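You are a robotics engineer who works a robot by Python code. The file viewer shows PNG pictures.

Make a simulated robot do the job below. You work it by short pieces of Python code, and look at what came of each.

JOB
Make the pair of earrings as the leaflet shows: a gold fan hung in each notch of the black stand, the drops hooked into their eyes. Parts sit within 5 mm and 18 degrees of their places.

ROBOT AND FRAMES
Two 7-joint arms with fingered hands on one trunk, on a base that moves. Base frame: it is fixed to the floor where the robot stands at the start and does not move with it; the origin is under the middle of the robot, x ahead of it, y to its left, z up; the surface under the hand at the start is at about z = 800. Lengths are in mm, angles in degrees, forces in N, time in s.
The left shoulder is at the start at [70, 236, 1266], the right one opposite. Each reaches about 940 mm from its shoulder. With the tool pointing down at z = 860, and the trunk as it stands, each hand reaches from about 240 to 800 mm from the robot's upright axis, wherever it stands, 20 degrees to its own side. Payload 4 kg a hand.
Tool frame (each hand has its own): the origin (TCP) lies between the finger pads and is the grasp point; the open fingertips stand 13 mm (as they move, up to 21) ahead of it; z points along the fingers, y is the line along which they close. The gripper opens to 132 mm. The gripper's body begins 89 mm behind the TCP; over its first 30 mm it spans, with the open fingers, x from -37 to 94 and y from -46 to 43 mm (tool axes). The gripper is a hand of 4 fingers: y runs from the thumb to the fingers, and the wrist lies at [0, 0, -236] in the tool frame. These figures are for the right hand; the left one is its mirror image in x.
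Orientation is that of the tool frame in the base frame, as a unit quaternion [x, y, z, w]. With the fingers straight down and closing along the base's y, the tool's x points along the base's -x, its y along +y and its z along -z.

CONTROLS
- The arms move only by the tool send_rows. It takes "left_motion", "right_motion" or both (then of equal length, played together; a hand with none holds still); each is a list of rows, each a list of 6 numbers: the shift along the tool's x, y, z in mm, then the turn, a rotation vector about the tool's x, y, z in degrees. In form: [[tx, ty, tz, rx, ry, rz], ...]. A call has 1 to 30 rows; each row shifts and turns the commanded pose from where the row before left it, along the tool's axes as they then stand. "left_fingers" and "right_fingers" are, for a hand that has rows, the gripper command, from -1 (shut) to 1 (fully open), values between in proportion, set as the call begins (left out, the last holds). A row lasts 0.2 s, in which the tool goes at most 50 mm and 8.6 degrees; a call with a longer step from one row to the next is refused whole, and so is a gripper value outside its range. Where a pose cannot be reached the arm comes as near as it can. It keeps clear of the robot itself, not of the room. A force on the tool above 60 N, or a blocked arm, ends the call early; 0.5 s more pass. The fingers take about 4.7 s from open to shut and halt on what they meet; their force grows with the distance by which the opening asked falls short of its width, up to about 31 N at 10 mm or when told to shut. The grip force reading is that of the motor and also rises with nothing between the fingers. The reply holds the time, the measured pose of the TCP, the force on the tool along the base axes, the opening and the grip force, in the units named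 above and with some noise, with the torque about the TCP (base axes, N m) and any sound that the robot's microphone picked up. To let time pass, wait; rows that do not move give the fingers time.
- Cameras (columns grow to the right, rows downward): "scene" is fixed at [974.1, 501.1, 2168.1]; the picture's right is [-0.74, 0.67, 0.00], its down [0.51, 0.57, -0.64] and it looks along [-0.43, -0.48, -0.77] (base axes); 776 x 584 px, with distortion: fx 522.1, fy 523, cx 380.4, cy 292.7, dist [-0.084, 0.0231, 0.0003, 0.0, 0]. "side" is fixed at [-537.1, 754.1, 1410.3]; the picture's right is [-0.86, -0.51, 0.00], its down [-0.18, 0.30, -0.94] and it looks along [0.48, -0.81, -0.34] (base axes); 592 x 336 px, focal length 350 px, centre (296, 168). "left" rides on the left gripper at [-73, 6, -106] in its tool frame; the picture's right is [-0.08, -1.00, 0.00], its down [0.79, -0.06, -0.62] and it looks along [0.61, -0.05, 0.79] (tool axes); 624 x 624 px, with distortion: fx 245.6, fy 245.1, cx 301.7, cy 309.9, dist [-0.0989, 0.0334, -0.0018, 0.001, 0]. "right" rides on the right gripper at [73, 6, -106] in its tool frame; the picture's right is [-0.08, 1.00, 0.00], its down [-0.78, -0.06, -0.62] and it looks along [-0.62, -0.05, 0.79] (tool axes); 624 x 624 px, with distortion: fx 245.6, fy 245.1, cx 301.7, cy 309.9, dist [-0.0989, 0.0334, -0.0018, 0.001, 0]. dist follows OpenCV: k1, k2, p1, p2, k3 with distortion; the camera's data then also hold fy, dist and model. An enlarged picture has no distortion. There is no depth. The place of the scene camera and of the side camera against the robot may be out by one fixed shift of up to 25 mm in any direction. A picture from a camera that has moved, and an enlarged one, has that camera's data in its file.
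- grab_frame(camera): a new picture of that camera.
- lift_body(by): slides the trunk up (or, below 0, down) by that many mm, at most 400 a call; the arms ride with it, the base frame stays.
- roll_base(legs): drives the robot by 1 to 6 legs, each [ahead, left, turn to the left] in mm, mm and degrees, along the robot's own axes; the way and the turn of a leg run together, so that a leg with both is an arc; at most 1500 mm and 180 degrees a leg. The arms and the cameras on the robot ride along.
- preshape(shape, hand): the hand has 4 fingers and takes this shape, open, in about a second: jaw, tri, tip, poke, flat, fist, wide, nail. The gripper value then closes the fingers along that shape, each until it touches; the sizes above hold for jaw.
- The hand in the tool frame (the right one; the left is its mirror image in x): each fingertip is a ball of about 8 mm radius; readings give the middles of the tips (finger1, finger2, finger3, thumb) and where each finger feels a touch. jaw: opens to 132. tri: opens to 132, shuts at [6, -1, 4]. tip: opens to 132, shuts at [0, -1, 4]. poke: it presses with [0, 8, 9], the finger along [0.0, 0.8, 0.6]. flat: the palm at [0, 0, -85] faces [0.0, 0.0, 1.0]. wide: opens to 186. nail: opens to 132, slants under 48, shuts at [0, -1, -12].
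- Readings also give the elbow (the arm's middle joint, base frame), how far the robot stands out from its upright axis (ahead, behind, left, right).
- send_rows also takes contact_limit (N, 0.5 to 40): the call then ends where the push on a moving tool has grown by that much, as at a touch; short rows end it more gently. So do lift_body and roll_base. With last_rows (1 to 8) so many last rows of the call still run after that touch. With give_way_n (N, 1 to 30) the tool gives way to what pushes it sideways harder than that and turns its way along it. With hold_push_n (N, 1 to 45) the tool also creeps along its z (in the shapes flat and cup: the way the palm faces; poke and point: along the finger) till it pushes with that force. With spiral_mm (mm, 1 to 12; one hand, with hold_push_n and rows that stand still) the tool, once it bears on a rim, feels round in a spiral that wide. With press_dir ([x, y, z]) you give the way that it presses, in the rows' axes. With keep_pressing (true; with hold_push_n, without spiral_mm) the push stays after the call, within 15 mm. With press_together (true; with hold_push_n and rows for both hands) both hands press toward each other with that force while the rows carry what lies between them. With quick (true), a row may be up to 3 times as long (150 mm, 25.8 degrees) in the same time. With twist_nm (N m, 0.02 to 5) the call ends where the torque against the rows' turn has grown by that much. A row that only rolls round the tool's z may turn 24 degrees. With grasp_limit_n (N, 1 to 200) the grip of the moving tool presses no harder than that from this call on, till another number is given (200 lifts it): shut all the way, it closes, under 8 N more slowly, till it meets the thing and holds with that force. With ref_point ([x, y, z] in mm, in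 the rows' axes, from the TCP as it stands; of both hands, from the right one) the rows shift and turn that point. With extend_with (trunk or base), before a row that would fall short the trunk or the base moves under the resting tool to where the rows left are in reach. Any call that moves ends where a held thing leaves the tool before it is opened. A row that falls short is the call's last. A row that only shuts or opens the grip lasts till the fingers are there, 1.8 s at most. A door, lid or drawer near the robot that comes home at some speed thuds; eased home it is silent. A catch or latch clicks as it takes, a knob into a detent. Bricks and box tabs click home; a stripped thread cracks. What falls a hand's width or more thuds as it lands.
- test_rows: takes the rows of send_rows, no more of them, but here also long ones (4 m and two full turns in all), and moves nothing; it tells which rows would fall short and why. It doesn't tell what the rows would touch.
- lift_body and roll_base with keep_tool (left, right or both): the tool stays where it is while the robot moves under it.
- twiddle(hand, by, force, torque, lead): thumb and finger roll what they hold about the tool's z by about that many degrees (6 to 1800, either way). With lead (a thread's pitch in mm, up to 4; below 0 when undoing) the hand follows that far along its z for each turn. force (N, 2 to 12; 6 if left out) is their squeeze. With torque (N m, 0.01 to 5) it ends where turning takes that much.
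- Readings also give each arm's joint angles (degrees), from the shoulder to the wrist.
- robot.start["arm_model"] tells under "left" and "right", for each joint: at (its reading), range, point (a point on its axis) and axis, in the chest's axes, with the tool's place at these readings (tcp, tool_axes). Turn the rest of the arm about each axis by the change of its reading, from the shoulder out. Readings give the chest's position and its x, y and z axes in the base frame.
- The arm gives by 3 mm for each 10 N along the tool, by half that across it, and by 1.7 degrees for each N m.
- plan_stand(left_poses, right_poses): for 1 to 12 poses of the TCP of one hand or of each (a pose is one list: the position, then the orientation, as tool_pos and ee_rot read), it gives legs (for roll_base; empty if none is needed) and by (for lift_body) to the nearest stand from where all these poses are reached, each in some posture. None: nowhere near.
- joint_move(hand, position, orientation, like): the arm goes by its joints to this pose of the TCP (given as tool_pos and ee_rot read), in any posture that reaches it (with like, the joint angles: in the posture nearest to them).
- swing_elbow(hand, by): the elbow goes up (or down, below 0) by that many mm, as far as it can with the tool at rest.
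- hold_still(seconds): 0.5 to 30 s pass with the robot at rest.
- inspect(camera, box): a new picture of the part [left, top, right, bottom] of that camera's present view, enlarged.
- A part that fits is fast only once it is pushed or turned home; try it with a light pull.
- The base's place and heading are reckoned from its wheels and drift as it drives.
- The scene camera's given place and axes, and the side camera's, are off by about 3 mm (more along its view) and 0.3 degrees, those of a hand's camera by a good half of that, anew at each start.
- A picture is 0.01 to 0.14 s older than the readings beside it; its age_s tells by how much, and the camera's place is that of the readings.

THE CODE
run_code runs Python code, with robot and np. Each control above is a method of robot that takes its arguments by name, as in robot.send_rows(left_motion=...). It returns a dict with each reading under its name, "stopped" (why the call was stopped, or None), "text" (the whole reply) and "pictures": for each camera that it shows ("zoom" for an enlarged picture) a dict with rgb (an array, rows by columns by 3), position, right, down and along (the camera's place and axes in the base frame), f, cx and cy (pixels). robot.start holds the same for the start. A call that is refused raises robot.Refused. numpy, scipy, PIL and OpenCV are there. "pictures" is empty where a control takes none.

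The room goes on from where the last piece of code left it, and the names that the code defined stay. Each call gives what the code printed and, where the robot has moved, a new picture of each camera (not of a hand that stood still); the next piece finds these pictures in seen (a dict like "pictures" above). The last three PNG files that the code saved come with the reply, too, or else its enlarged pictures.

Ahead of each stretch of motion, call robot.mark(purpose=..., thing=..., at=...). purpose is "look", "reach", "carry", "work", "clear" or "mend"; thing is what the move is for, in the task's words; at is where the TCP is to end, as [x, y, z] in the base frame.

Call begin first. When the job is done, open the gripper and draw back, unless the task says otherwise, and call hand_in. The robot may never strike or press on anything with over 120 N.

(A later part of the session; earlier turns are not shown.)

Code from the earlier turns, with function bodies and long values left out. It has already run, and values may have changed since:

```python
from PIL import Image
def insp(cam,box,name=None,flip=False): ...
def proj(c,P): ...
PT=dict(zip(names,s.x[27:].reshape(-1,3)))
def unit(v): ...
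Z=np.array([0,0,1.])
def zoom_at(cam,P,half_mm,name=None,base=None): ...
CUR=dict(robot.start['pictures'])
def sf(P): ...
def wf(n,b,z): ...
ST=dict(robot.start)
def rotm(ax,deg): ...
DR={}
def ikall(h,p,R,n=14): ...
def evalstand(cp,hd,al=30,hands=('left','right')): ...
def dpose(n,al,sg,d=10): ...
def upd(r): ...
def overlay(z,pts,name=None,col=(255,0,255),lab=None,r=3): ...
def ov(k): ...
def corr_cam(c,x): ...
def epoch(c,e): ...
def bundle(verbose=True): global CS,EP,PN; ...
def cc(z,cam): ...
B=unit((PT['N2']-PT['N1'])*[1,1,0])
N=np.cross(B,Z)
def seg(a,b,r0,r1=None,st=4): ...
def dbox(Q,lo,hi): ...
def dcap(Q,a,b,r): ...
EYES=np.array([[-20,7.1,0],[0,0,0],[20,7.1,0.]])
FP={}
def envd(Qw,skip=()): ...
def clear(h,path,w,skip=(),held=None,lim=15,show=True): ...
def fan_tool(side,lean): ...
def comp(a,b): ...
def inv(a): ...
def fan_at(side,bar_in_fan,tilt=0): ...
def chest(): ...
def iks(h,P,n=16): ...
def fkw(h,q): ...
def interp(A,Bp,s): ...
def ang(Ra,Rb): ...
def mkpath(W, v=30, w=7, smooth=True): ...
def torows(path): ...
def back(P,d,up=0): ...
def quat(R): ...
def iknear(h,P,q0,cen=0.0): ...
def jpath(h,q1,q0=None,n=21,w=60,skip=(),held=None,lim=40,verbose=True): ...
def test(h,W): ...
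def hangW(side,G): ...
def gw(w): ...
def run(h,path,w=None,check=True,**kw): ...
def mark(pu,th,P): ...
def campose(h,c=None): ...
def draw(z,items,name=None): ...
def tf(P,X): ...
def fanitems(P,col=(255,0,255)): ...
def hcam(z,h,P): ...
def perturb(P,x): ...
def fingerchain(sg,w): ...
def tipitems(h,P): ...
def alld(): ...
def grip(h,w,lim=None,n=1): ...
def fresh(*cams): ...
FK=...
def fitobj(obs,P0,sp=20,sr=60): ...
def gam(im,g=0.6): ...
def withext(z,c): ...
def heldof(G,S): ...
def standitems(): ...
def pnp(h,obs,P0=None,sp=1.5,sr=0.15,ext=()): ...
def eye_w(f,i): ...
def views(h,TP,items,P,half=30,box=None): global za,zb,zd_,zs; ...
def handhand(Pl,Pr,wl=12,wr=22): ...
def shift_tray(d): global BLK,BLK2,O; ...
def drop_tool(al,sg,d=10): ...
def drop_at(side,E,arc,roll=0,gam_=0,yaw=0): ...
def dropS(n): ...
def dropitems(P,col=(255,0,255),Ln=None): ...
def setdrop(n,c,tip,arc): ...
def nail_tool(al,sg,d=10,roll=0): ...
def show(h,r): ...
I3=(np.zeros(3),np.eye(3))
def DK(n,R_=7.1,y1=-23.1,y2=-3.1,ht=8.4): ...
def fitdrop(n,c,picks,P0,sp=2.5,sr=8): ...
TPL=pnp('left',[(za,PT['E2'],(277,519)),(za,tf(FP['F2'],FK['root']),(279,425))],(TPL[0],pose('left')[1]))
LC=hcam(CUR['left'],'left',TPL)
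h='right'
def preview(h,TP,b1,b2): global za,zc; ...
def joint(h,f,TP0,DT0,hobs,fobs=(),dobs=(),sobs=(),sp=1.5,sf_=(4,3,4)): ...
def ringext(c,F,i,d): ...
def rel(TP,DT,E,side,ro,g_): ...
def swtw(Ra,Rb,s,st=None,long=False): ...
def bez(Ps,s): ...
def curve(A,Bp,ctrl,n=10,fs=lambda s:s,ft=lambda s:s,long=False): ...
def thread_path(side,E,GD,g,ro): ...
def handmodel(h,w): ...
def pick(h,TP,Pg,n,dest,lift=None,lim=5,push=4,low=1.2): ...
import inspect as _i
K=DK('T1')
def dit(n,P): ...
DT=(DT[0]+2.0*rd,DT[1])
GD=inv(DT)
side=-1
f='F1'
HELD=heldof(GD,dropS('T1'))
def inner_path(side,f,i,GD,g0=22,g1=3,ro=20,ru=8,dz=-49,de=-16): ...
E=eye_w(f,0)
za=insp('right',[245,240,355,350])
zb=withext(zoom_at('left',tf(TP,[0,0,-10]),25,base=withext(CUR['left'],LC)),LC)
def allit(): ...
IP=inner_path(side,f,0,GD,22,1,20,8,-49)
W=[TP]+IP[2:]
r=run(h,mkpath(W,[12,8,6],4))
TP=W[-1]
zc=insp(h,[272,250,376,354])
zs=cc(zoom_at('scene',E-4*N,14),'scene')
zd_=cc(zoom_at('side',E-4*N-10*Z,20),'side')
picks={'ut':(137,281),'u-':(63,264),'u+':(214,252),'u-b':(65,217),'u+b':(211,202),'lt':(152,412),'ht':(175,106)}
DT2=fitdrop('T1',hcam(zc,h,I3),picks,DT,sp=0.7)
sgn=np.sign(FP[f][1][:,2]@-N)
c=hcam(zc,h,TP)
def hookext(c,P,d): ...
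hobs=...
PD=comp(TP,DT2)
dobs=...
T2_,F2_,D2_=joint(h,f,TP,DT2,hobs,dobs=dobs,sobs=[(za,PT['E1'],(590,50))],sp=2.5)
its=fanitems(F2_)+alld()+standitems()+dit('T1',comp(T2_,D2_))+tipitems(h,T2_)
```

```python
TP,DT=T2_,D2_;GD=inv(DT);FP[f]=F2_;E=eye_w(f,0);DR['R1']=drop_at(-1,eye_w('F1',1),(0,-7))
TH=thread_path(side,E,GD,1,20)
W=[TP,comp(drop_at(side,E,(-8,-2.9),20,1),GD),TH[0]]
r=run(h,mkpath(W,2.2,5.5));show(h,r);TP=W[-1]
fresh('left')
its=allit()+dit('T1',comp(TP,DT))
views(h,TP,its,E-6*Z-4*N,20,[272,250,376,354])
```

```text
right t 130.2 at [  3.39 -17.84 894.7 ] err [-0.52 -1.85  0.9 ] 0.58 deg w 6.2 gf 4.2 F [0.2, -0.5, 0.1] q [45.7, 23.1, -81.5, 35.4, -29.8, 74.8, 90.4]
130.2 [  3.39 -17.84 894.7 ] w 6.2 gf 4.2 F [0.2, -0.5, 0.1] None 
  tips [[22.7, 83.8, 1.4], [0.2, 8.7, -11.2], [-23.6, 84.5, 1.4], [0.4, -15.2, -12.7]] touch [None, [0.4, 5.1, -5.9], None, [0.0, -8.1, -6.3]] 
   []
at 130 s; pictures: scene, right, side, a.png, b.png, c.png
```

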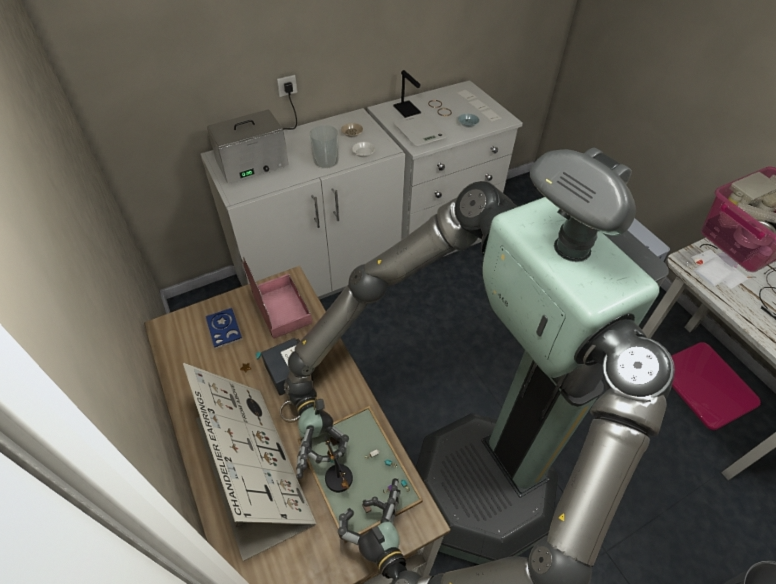

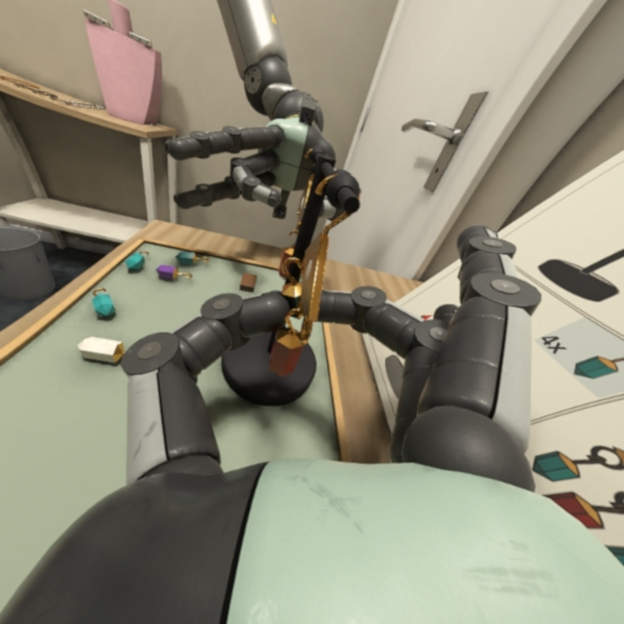

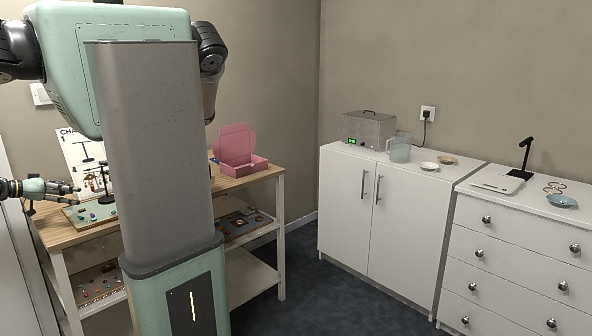

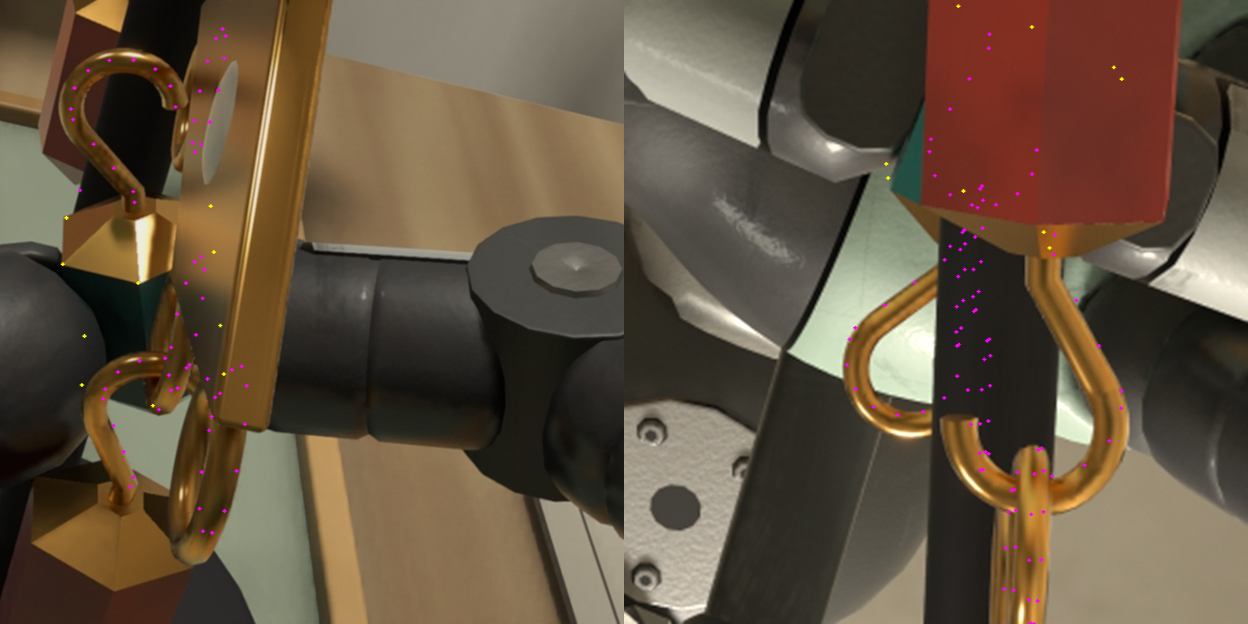

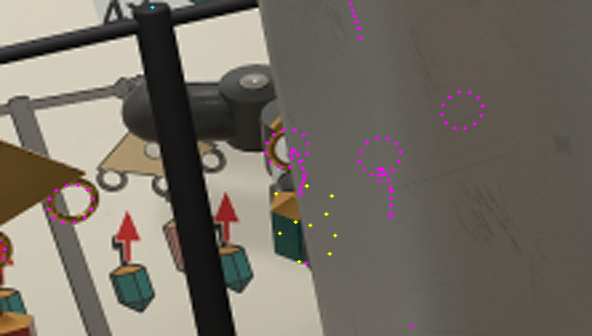

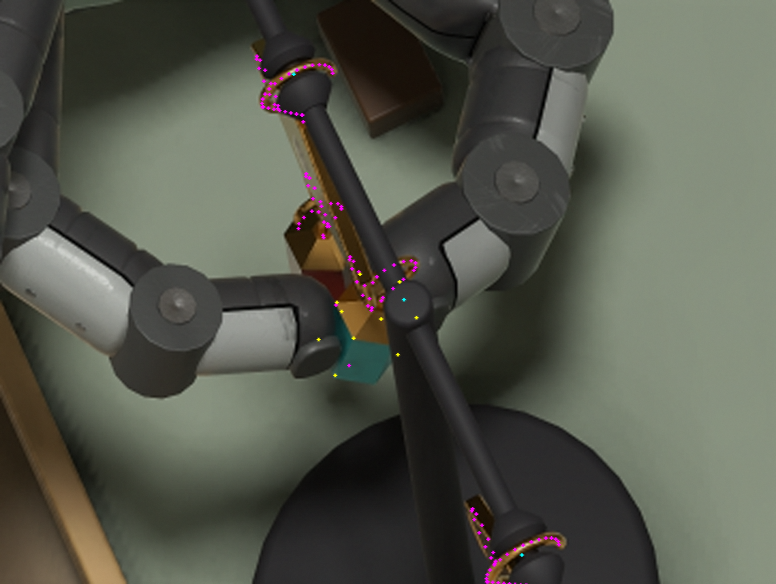

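```python
TP=(TP[0]+0.3*Z+0.2*N,TP[1])
W=[TP]+TH[1:]
r=run(h,mkpath(W,2.2,5.5));show(h,r);TP=W[-1]
fresh('left')
its=allit()+dit('T1',comp(TP,DT))
views(h,TP,its,E-6*Z-4*N,20,[245,235,365,355])
```

```text
right t 132.0 at [  1.76 -17.56 888.7 ] err [-1.48 -1.48 -0.82] 0.47 deg w 6.2 gf 4.9 F [-0.2, 0.0, -0.2] q [46.0, 20.9, -81.0, 31.1, -35.9, 76.1, 104.4]
132.0 [  1.76 -17.56 888.7 ] w 6.2 gf 4.9 F [-0.2, 0.0, -0.2] None 
  tips [[22.7, 83.8, 1.4], [0.2, 8.7, -11.2], [-23.6, 84.5, 1.4], [0.4, -15.2, -12.7]] touch [None, [0.0, 3.3, -5.7], None, [0.6, -7.3, -5.8]] 
   []
at 132 s; pictures: scene, right, side, a.png, b.png, c.png
```

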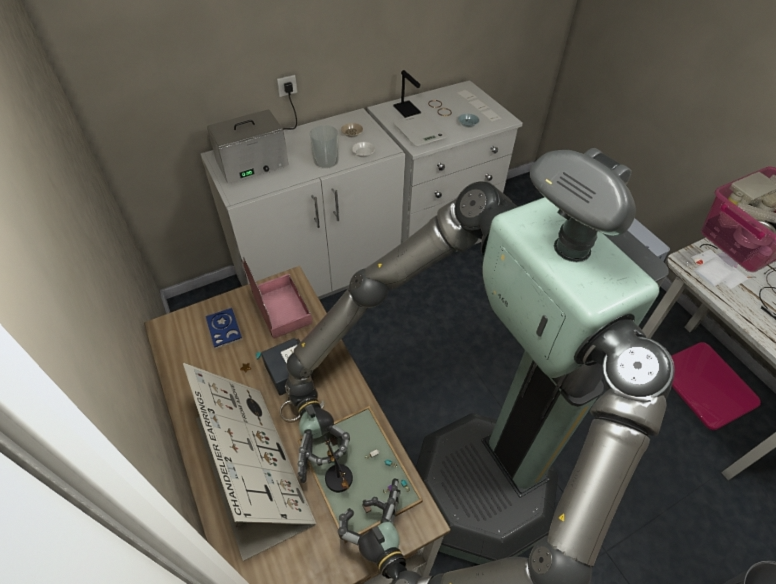

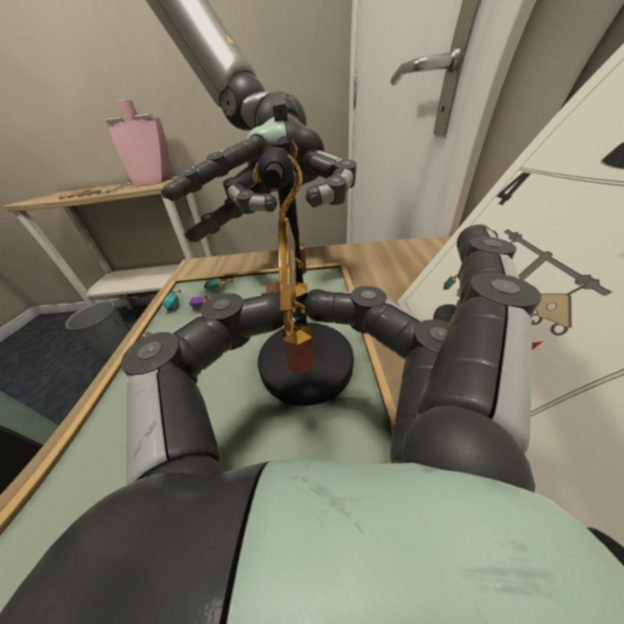

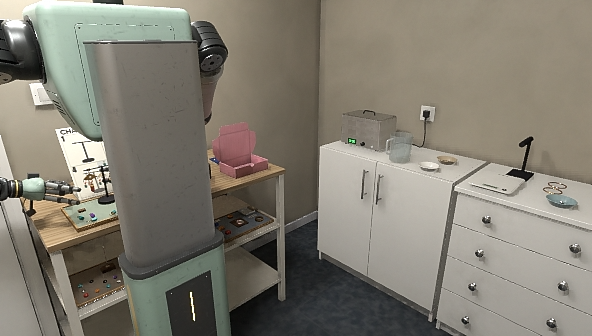

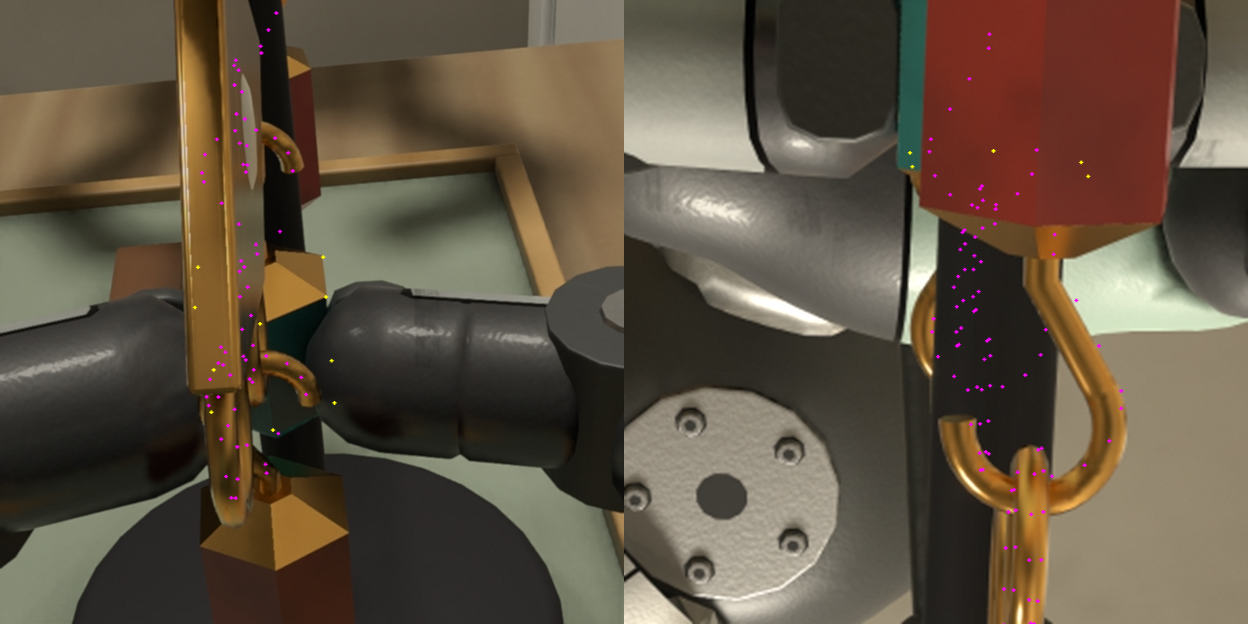

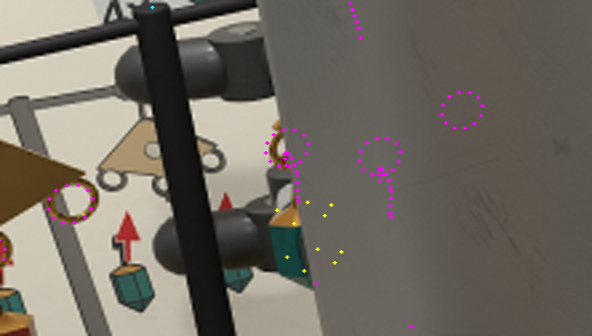

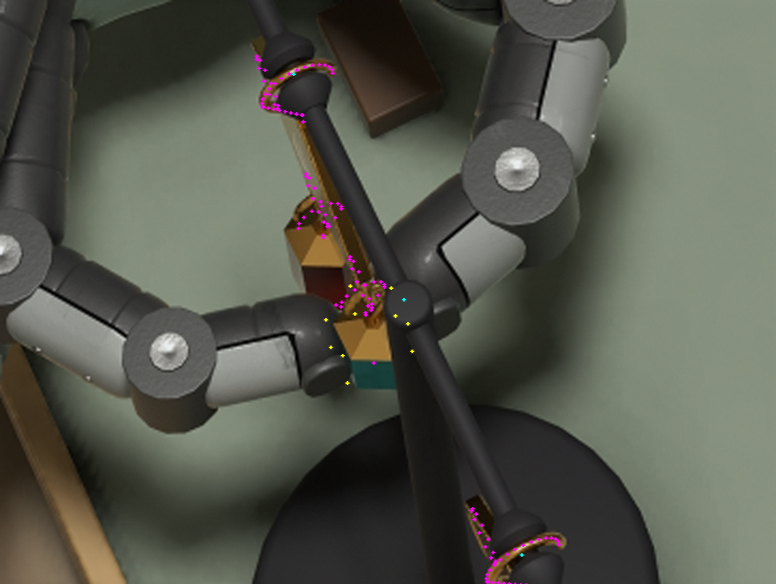

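```python
uv=proj(cc(CUR['scene'],'scene'),E)[0]
z1=insp('scene',[uv[0]-12,uv[1]-9,uv[0]+12,uv[1]+9]);im=gam(z1['rgb'],0.7)
uv=proj(cc(z1,'scene'),E)[0].astype(int);print(uv,im.shape)
Image.fromarray(im[uv[1]-80:uv[1]+80,uv[0]-80:uv[0]+80]).resize((640,640),Image.BICUBIC).save('a.png')
P1=(TP[0]-2.6*Z-1.2*B,TP[1]);P2=(P1[0]-45*B+4*Z,TP[1]);P3=(P1[0]-80*B+22*Z,TP[1])
for w in (26,30): clear(h,mkpath([P1,P2,P3],4),w,lim=14)
for sg in(1,-1):
    Pg2=comp(DR['T2'],nail_tool(0,sg,9.3,0.3));print(sg,sf(Pg2[0]),Pg2[1].T@N,Pg2[1].T@B)
    for w in(21,8): clear(h,[Pg2],w,skip=('T2',),lim=14)
    print(handhand(TPL,Pg2))
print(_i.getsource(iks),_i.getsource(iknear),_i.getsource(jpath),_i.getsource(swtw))
```

```text
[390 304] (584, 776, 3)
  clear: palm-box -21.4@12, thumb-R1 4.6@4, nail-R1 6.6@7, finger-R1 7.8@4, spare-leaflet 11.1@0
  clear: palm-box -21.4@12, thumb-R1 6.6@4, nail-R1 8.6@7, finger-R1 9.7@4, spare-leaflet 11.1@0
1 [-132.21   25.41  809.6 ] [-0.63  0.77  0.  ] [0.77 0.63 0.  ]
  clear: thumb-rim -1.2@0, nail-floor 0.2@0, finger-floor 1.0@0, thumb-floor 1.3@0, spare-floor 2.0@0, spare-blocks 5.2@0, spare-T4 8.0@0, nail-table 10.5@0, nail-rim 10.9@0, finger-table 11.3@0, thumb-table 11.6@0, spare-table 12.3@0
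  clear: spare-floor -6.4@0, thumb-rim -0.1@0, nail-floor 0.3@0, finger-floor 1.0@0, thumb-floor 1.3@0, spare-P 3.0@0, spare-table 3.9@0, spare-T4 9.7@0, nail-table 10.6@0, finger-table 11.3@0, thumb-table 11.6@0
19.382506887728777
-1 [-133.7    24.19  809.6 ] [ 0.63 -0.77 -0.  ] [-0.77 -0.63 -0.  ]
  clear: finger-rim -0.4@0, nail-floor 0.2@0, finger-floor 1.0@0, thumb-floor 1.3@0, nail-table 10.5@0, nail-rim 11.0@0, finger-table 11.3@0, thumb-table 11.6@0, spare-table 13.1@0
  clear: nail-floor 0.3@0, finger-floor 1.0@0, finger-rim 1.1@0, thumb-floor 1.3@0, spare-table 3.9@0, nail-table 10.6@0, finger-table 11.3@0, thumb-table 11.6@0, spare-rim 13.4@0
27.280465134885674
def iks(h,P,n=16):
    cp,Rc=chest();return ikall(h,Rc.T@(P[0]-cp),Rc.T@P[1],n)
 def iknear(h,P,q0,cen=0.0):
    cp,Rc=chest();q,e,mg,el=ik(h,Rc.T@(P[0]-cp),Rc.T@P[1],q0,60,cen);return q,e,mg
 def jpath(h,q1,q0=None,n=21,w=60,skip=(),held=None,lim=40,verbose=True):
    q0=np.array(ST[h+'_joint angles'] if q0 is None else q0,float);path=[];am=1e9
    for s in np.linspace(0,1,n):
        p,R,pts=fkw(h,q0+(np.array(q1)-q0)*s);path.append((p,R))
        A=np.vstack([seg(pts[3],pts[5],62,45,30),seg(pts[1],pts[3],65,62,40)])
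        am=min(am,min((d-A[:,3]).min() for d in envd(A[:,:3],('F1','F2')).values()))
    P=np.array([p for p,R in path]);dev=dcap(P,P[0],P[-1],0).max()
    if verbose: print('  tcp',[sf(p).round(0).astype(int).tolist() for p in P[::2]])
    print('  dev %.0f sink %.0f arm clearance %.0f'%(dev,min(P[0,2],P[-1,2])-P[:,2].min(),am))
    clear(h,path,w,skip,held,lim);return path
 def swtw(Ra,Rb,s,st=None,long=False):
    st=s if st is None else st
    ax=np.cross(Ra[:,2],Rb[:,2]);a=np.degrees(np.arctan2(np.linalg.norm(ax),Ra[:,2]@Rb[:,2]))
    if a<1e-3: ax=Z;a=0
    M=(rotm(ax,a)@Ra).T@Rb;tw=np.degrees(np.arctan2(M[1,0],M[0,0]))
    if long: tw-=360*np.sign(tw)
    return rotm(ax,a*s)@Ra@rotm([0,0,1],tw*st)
at 132 s; pictures: a.png
```

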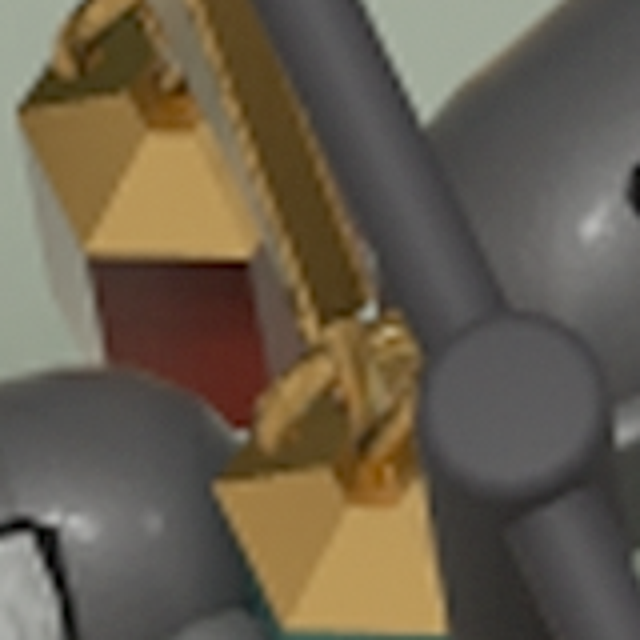

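```python
A=lambda do,dz,g,dn=0:comp(drop_at(side,E+do*side*B+dz*Z+dn*N,(0,-7),0,g),GD)
P1=A(1.2,-0.6,1);P2=A(22,0,7,-0.7);P3=A(50,3,13,-0.7);P4=A(85,20,20,-8)
clear(h,mkpath([P1,P2,P3,P4],4,2),28,lim=20)
Pg=comp(DR['T2'],nail_tool(0,-1,9.3,0.5));Ph=(Pg[0]+22*Z,Pg[1])
for c1,c2 in[((-50,-150,950),(-135,-40,930)),((-70,-140,940),(-140,-20,910))]:
    C=curve(P4,Ph,[wf(*c1),wf(*c2)])
    clear(h,mkpath(C,5,2),26,lim=20);print(test(h,[TP,P1,P2,P3]+C),min(handhand(TPL,P) for P in C+[Pg]))
```

```text
clear: thumb-R1 5.9@4, palm-box 7.0@5, nail-R1 8.2@6, finger-R1 8.3@4, spare-leaflet 11.1@0, block-rim 15.0@0, thumb-F1 16.3@4, nail-F1 17.0@7, block-blocks 17.5@0, finger-F1 18.5@5, block-floor 19.5@0, nail-post 19.7@0
  clear: nail-T2 14.4@80, finger-T2 16.7@80, thumb-T2 17.1@80, finger-rim 19.9@80
right hand would fall short: row 9, 10, 11, 12, 13, 14 (row 9: joint 5, 7 at its end (1 is at the shoulder); short by 18.0 mm and 12.0 degrees; another posture of the arm reaches the last pose; with extend_with the robot looks for a place from which the rows are in reach) 26.056133809443438
  clear: nail-T2 14.4@80, finger-T2 16.7@80, thumb-T2 17.1@80, finger-rim 19.9@80
right hand would fall short: row 9, 10, 11, 12, 13, 14 (row 9: joint 5, 7 at its end (1 is at the shoulder); short by 18.0 mm and 12.0 degrees; another posture of the arm reaches the last pose; with extend_with the robot looks for a place from which the rows are in reach) 26.056133809443438
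at 132 s; pictures: scene, side
```

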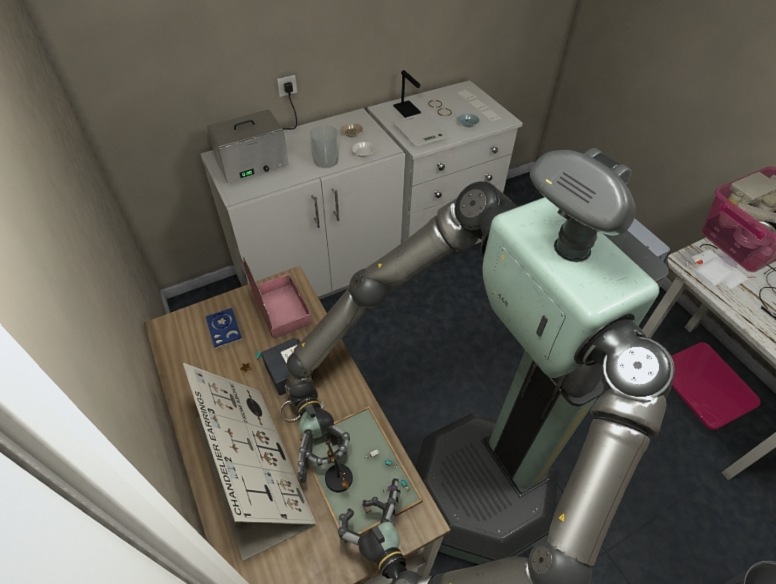

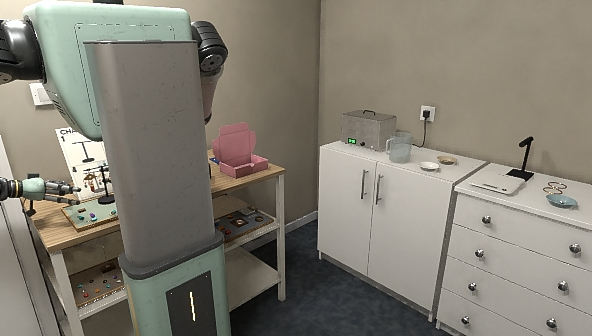

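```python
r=run(h,[TP,interp(TP,P1,.5),P1]);show(h,r)
mark('clear','teal drop',P4)
r=grip(h,28,n=4);TP=P1
fresh('right');za=insp(h,[215,215,385,385],'a.png');zs=zoom_at('scene',E,30,'b.png');zd_=zoom_at('side',E,30,'c.png')
```

```text
right t 132.8 at [  3.32 -19.1  886.8 ] err [ 0.08 -1.8  -0.12] 0.25 deg w 6.2 gf 5.4 F [-0.2, -1.0, 1.9] q [46.2, 20.2, -82.1, 29.4, -34.7, 77.4, 105.0]
132.8 [  3.32 -19.1  886.8 ] w 6.2 gf 5.4 F [-0.2, -1.0, 1.9] None 
  tips [[23.1, 82.9, 0.6], [0.2, 8.7, -11.2], [-23.0, 83.0, 0.1], [0.4, -15.2, -12.7]] touch [None, [-2.5, 3.5, -6.1], None, [-1.9, -8.1, -6.4]] 
   []
time: 135.0
right_tool_pos: [712.4, 44.4, 886.4]
right_ee_rot: [0.57, 0.424, 0.561, -0.424]
right_ft_force: [0.5, -0.2, 0.5]
right_mean force: [0.07, -0.11, 0.41]
right_torque: [0.0, -0.01, 0.01]
right_grip_width: 27.7
right_gripper_force: 0.1
right_shape: nail
right_fingertips: [[23.2, 102.8, -11.9], [-0.5, 22.4, -11.4], [-23.3, 101.7, -11.5], [0.2, -23.9, -12.8]]
right_joint angles: [46.2, 20.2, -82.0, 29.4, -34.7, 77.4, 105.0]
right_elbow: [413.5, -150.0, 1148.5]
right joints allow a turn about the tool's z of: [70.0, -340.0]
at 135 s; pictures: scene, right, side, a.png, b.png, c.png
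```

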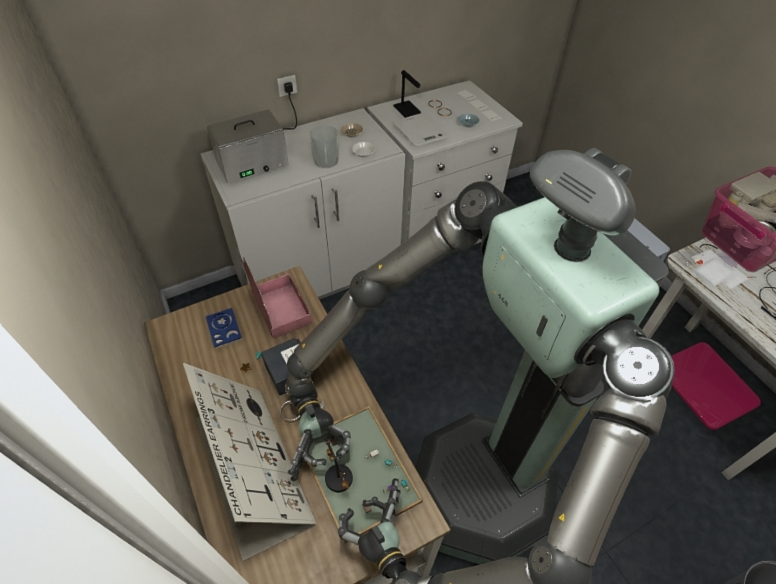

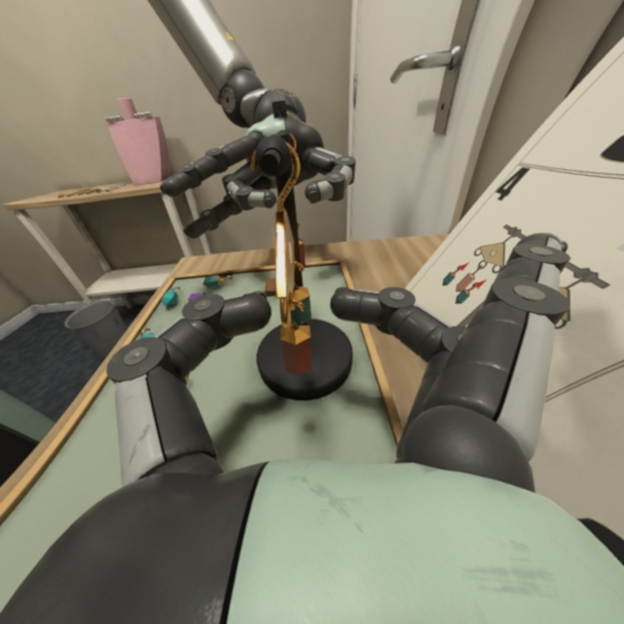

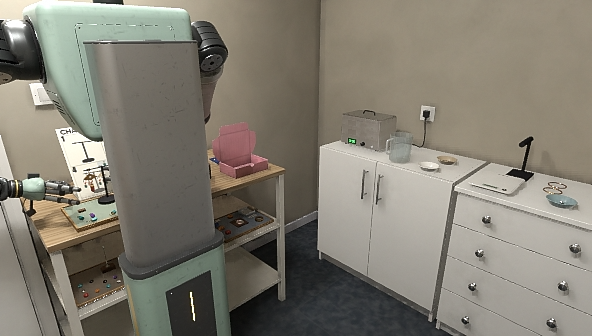

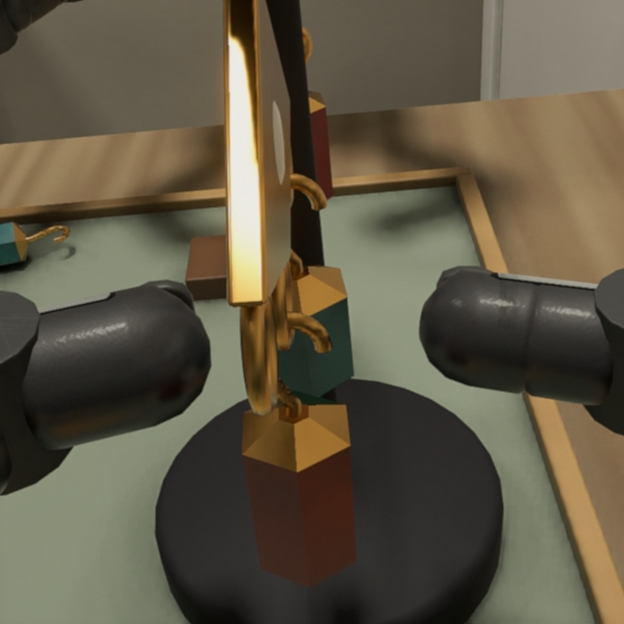

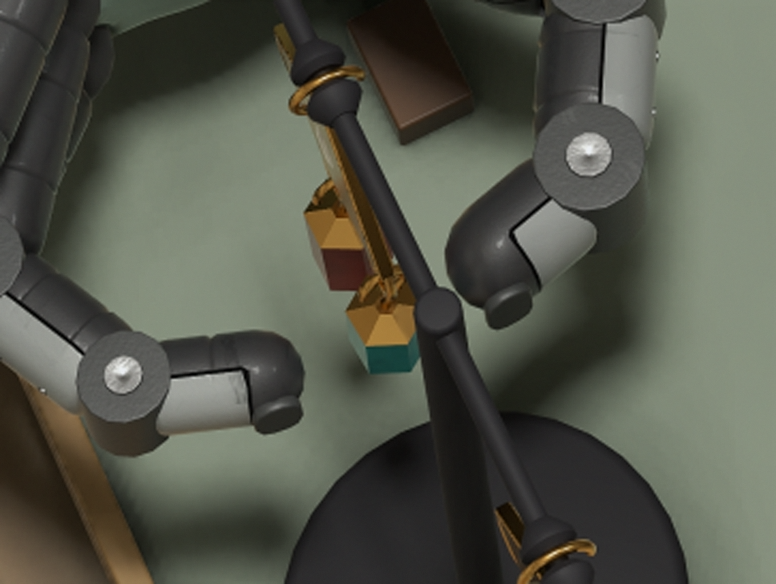

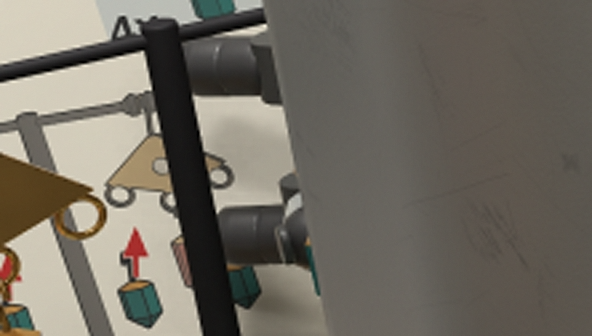

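```python
def tiltfan(f,a):
    hp=np.array([0,48.6,0]);F0=FP[f];piv=tf(F0,hp);R=rotm(N,a)@F0[1];FP[f]=(piv-R@hp,R)
F1_level=FP['F1'];tiltfan('F1',-5.5);print([sf(eye_w('F1',i)) for i in range(3)])
DR['R1']=drop_at(-1,eye_w('F1',1),(0,-7));DR['T1']=drop_at(-1,eye_w('F1',0),(0,-7))
P2=A(22,0,8,-1.5);P3=A(52,3,14,-1.5);P4=A(88,20,22,-10)
clear(h,mkpath([P1,P2,P3,P4],4,2),28,lim=15)
for c1,c2 in[((-80,-170,940),(-150,-60,930)),((-100,-160,935),(-150,-40,920))]:
    C=curve(P4,Ph,[wf(*c1),wf(*c2)],long=True)
    clear(h,mkpath(C,5,2),26,lim=25)
    G=nail_tool(0,-1,9.3,0.5);Pp=comp(drop_at(-1,eye_w('F1',2),(-10,-3),25,16),G)
    C2=curve(Ph,Pp,[wf(-130,-20,900),wf(-60,-120,910)],n=8)
    print(test(h,[TP,P2,P3]+C+[Pg]+C2+thread_path(-1,eye_w('F1',2),G,16,25)),[round(handhand(TPL,P)) for P in C+[Pg]])
clear(h,mkpath(C2+thread_path(-1,eye_w('F1',2),G,16,25),5,2),6,skip=('T2',),held=heldof(G,dropS('T2')),lim=25);
```

```text
[array([  0.67, -26.92, 912.8 ]), array([  0.58, -47.41, 907.28]), array([  0.36, -66.79, 915.92])]
  clear: thumb-T1 5.4@0, thumb-R1 6.7@5, finger-R1 7.5@6, nail-T1 8.0@2, finger-T1 8.4@0, palm-box 8.6@4, nail-R1 9.1@8, spare-leaflet 11.1@0
  clear: nail-T2 14.4@117, finger-T2 16.7@117, thumb-T2 17.1@117, finger-rim 19.9@117, nail-rim 20.5@117, nail-floor 22.2@117, finger-floor 23.1@117, thumb-floor 23.2@117
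every row is in reach [221, 224, 208, 182, 150, 121, 112, 128, 112, 74, 26, 27]
  clear: nail-T2 14.4@117, finger-T2 16.7@117, thumb-T2 17.1@117, finger-rim 19.9@117, nail-rim 20.5@117, nail-floor 22.2@117, finger-floor 23.1@117, thumb-floor 23.2@117
every row is in reach [221, 220, 202, 171, 139, 110, 104, 123, 103, 68, 26, 27]
  clear: thumb-F1 0.6@42, held-F1 1.7@53, nail-F1 7.1@44, finger-F1 10.9@46, nail-R1 11.9@44, held-R1 12.9@45, thumb-R1 14.2@44, finger-R1 14.4@46, cam-bangle 16.3@56, spare-floor 19.2@45, nail-floor 22.2@0, finger-rim 22.3@0, held-floor 22.3@0, thumb-bar 22.6@30, finger-floor 23.0@0, thumb-floor 23.3@0, spare-rim 23.5@0, nail-rim 24.9@0
at 135 s; pictures: scene, side
```

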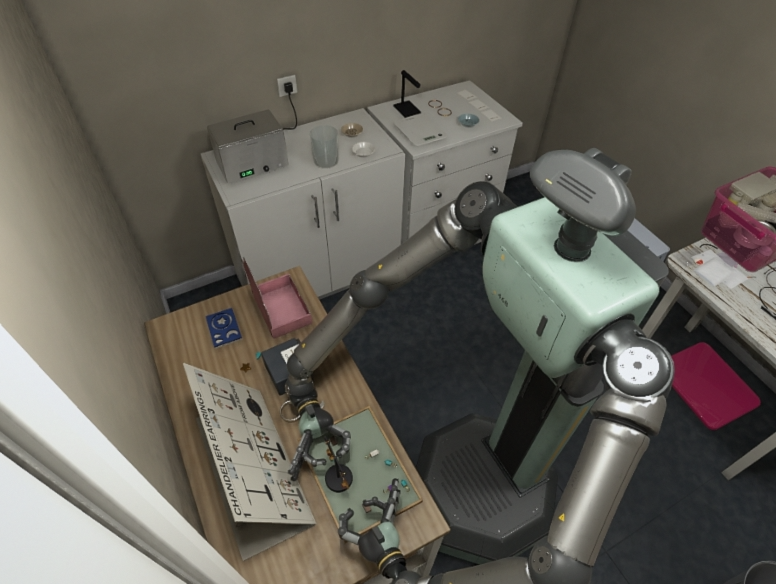

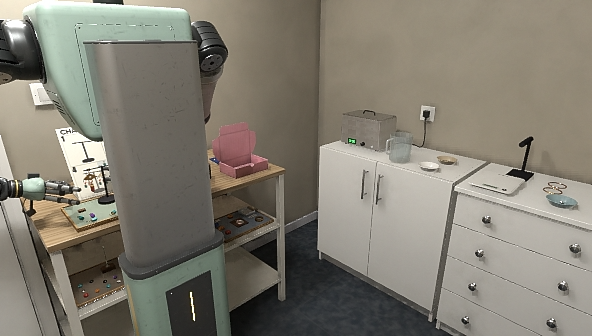

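```python
C=curve(P4,Ph,[wf(-80,-170,940),wf(-150,-60,930)],long=True)
r=run(h,mkpath([P1,P2,P3,P4],[9,11,18],4))
if not r['stopped']:
    mark('reach','teal drop',Pg)
    pth=mkpath(C,30,8.3);print(len(pth))
    r=run(h,pth,w=22);TP=Ph;show(h,r)
    preview(h,TP,[225,185,385,345],[100,40,500,440])
    zs=zoom_at('scene',wf(0,-45,900),40,'b.png')
```

```text
right t 137.6 at [  -7.14 -114.19  907.8 ] err [-0.38  0.07  0.91] 0.49 deg w 27.7 gf 0.2 F [-0.7, 0.7, 0.0] q [47.6, 42.7, -72.2, 60.1, -50.1, 48.2, 103.2]
30
right t 143.8 at [-134.17   23.12  830.6 ] err [-0.44 -1.04 -1.  ] 0.50 deg w 21.7 gf 0.1 F [0.0, -0.4, -0.3] q [75.2, 9.9, -114.7, 91.1, -63.6, -14.6, -48.3]
143.8 [-134.17   23.12  830.6 ] w 21.7 gf 0.1 F [0.0, -0.4, -0.3] None 
  tips [[23.2, 102.8, -11.9], [-0.2, 18.5, -10.8], [-22.3, 101.0, -9.8], [-0.2, -19.8, -12.8]] touch None 
   []
at 144 s; pictures: scene, right, side, a.png, b.png
```

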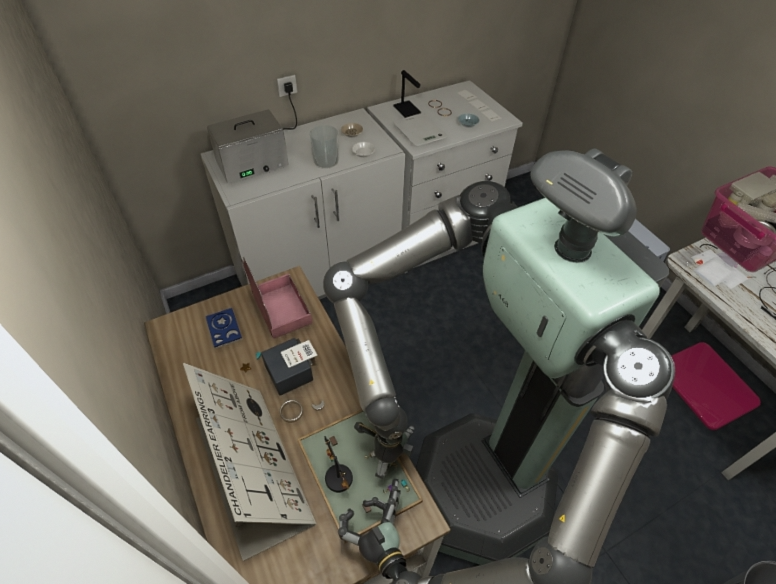

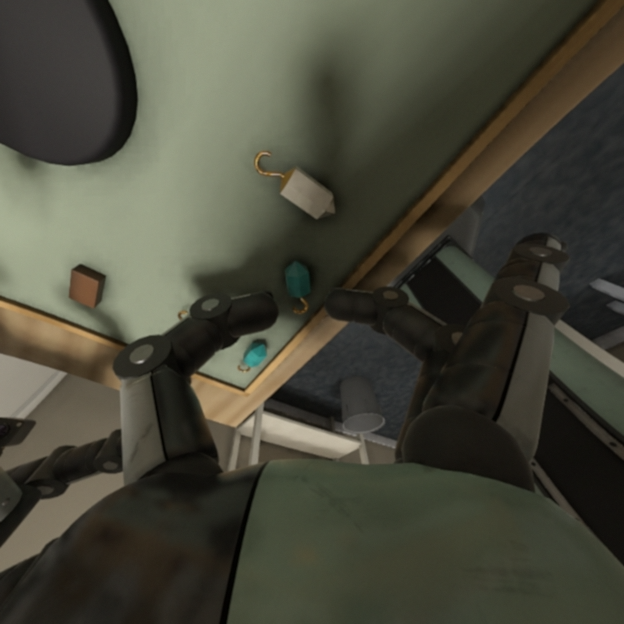

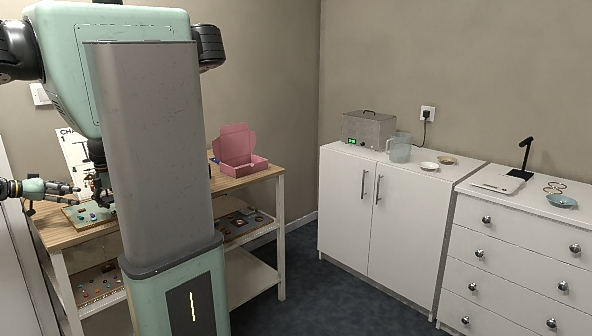

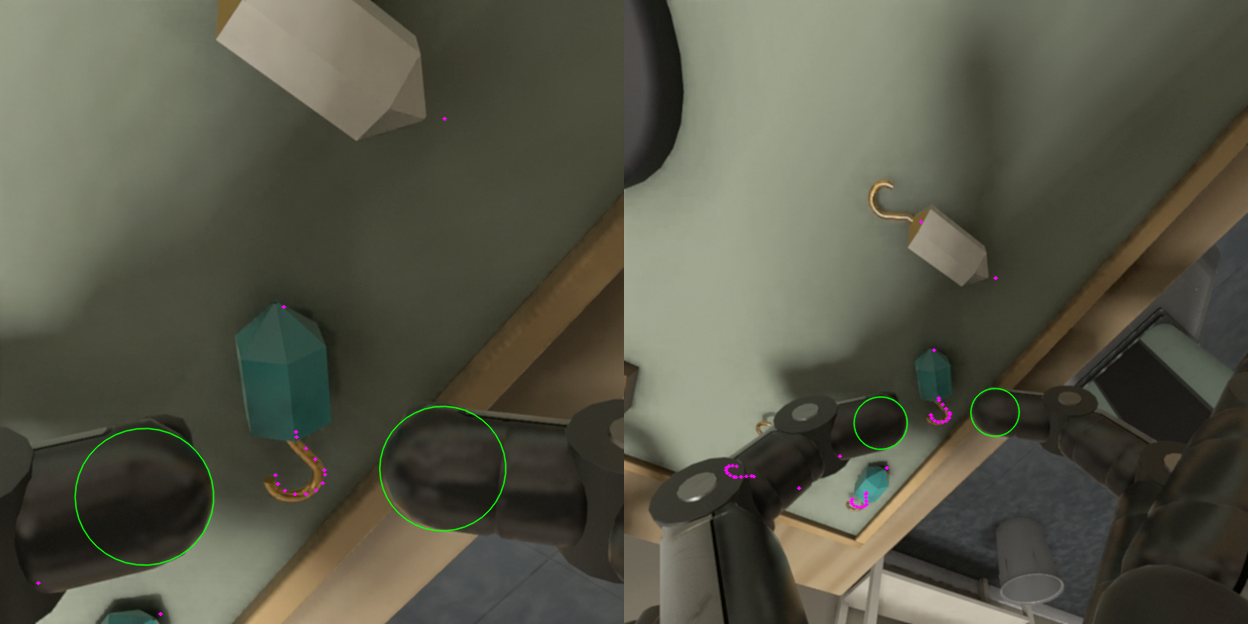

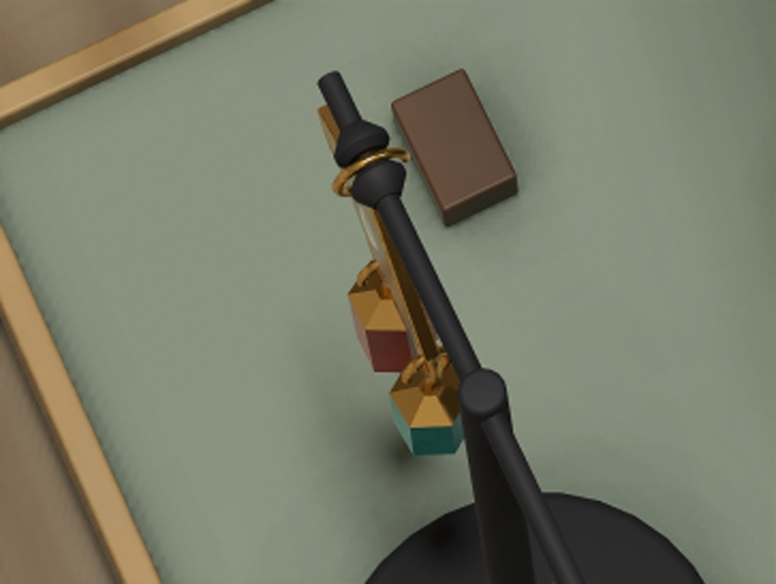

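```python
fresh('left')
zb=withext(zoom_at('left',tf(TP,[0,0,0]),30,base=withext(CUR['left'],LC)),LC)
its=alld()+dit('T2',DR['T2'])+tipitems(h,TP)
M=handmodel(h,21.7);print({k:len(v) for k,v in M.items()},M['nail'])
its+=[('dots',tf(TP,M['nail'][:,:3]),(255,0,0))]
Image.fromarray(gam(draw(zb,its),0.7)).save('a.png')
zd_=cc(zoom_at('side',tf(TP,[0,0,0]),30),'side');Image.fromarray(gam(draw(zd_,its),0.7)).save('b.png')
zs=cc(zoom_at('scene',tf(TP,[0,0,0]),30),'scene');Image.fromarray(gam(draw(zs,its),0.7)).save('c.png')
```

```text
{'finger': 36, 'thumb': 36, 'spare': 56, 'palm': 24, 'cam': 14, 'block': 14, 'nail': 10} [[ -5.    13.05  -3.     0.6 ]
 [ -2.5   13.05  -3.     0.6 ]
 [  0.    13.05  -3.     0.6 ]
 [  2.5   13.05  -3.     0.6 ]
 [  5.    13.05  -3.     0.6 ]
 [ -5.6  -14.55  -2.6    0.6 ]
 [ -2.8  -14.55  -2.6    0.6 ]
 [  0.   -14.55  -2.6    0.6 ]
 [  2.8  -14.55  -2.6    0.6 ]
 [  5.6  -14.55  -2.6    0.6 ]]
at 144 s; pictures: a.png, b.png, c.png
```

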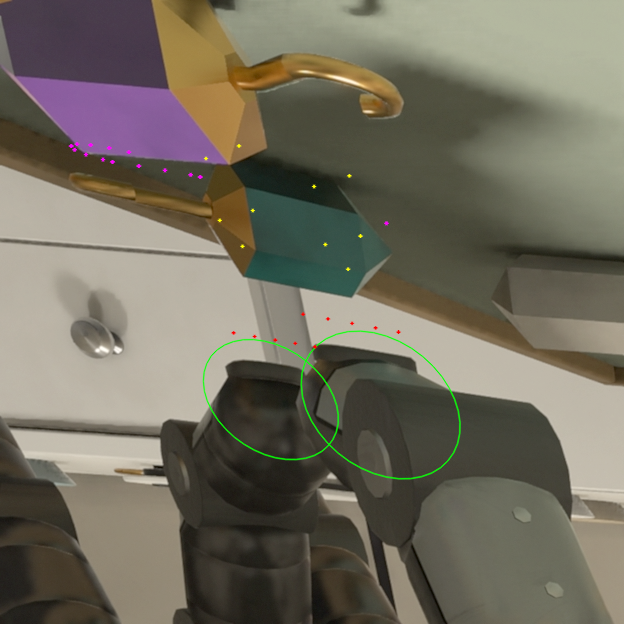

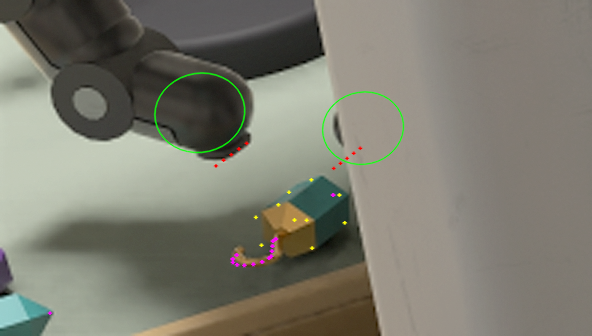

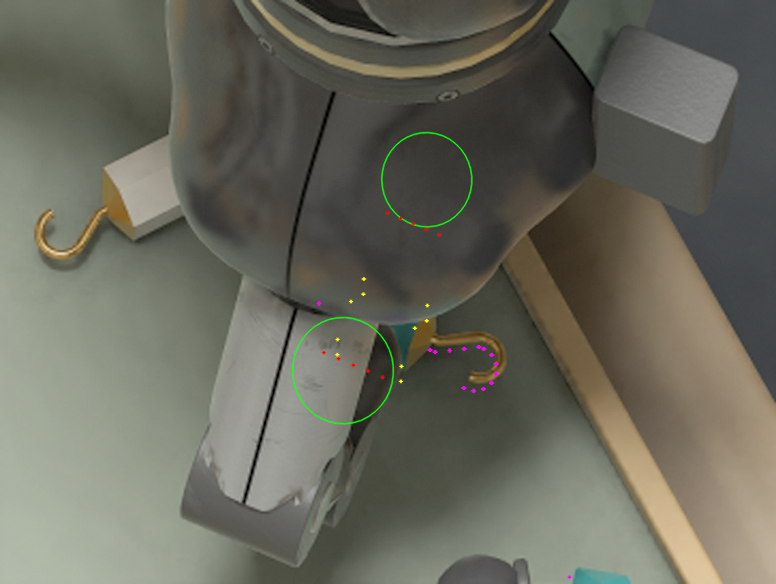

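```python
z0=TP[0][2]
TPn=pnp(h,[(za,PT['Wt'],(426,117)),(zc,PT['Wr'],(289,218))],TP,sp=1.5)
print(sf(TPn[0]))
# keep height, slide along the viewing ray
c=hcam(za,h,TPn);ray=unit(PT['Wt']-c['position']);TP=(TPn[0]+ray*(z0-0.2-TPn[0][2])/ray[2],TPn[1]);print(sf(TP[0]))
setdrop('T2',hcam(za,h,TP),(277,304),(294,477))
G=nail_tool(0,-1,9.3,0.8);Pg=comp(DR['T2'],G);Pg=(Pg[0]+1.8*Z,Pg[1])
clear(h,[Pg],21.7,lim=8);clear(h,[Pg],8,skip=('T2',),lim=8)
def pick2(h,TP,Pg,lim=5):
    r=run(h,mkpath([TP,(Pg[0]+11*Z,Pg[1]),(Pg[0]+4*Z,Pg[1]),Pg],[10,6,3],3))
    print(r.get(h+'_touch'))
    if r['stopped'] or np.linalg.norm(r[h+'_ft_force'])>6: return None
    r=upd(robot.send_rows(**{h+'_motion':[[0]*6]*2,h+'_fingers':-1},grasp_limit_n=lim));show(h,r);return r
r=pick2(h,TP,Pg);TP=Pg
if r is not None and 4<r[h+'_grip_width']<12:
    mark('carry','teal drop',thread_path(-1,eye_w('F1',2),G,16,25)[-1])
    P2=(Pg[0]+20*Z,Pg[1]);r=run(h,[Pg,(Pg[0]+5*Z,Pg[1]),(Pg[0]+13*Z,Pg[1]),P2]);show(h,r);TP=P2
fresh('right','left');za=insp(h,[240,260,350,370],'a.png');zb=withext(zoom_at('left',tf(TP,[0,0,-5]),25,'b.png',base=withext(CUR['left'],LC)),LC);zd_=cc(zoom_at('side',tf(TP,[0,0,-5]),25,'c.png'),'side')
```

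```text
pnp right dNBZ [-2.12 -0.98 -0.4 ] [ 0.   -0.    0.01] res [ 0.2 -0.6 -0.1  1.4] sd [0.34 0.38 1.27]
[-135.84   23.18  831.2 ]
[-135.79   23.15  831.4 ]
Traceback (most recent call last):
  File "code106", line 6, in <module>
    setdrop('T2',hcam(za,h,TP),(277,304),(294,477))
    ~~~~~~~^^^^^^^^^^^^^^^^^^^^^^^^^^^^^^^^^^^^^^^^
  File "code66", line 3, in setdrop
    t=onz(c,tip,818.6);a=onz(c,arc,818.6);e1=unit(a-t);Ln=29 if n[0]=='R' else 21.5
  File "code6", line 32, in onz
    o,d=ray(c,uv); return o+d*(z-o[2])/d[2]
        ~~~^^^^^^
TypeError: 'numpy.ndarray' object is not callable
at 144 s; pictures: none, as the robot has not moved
```

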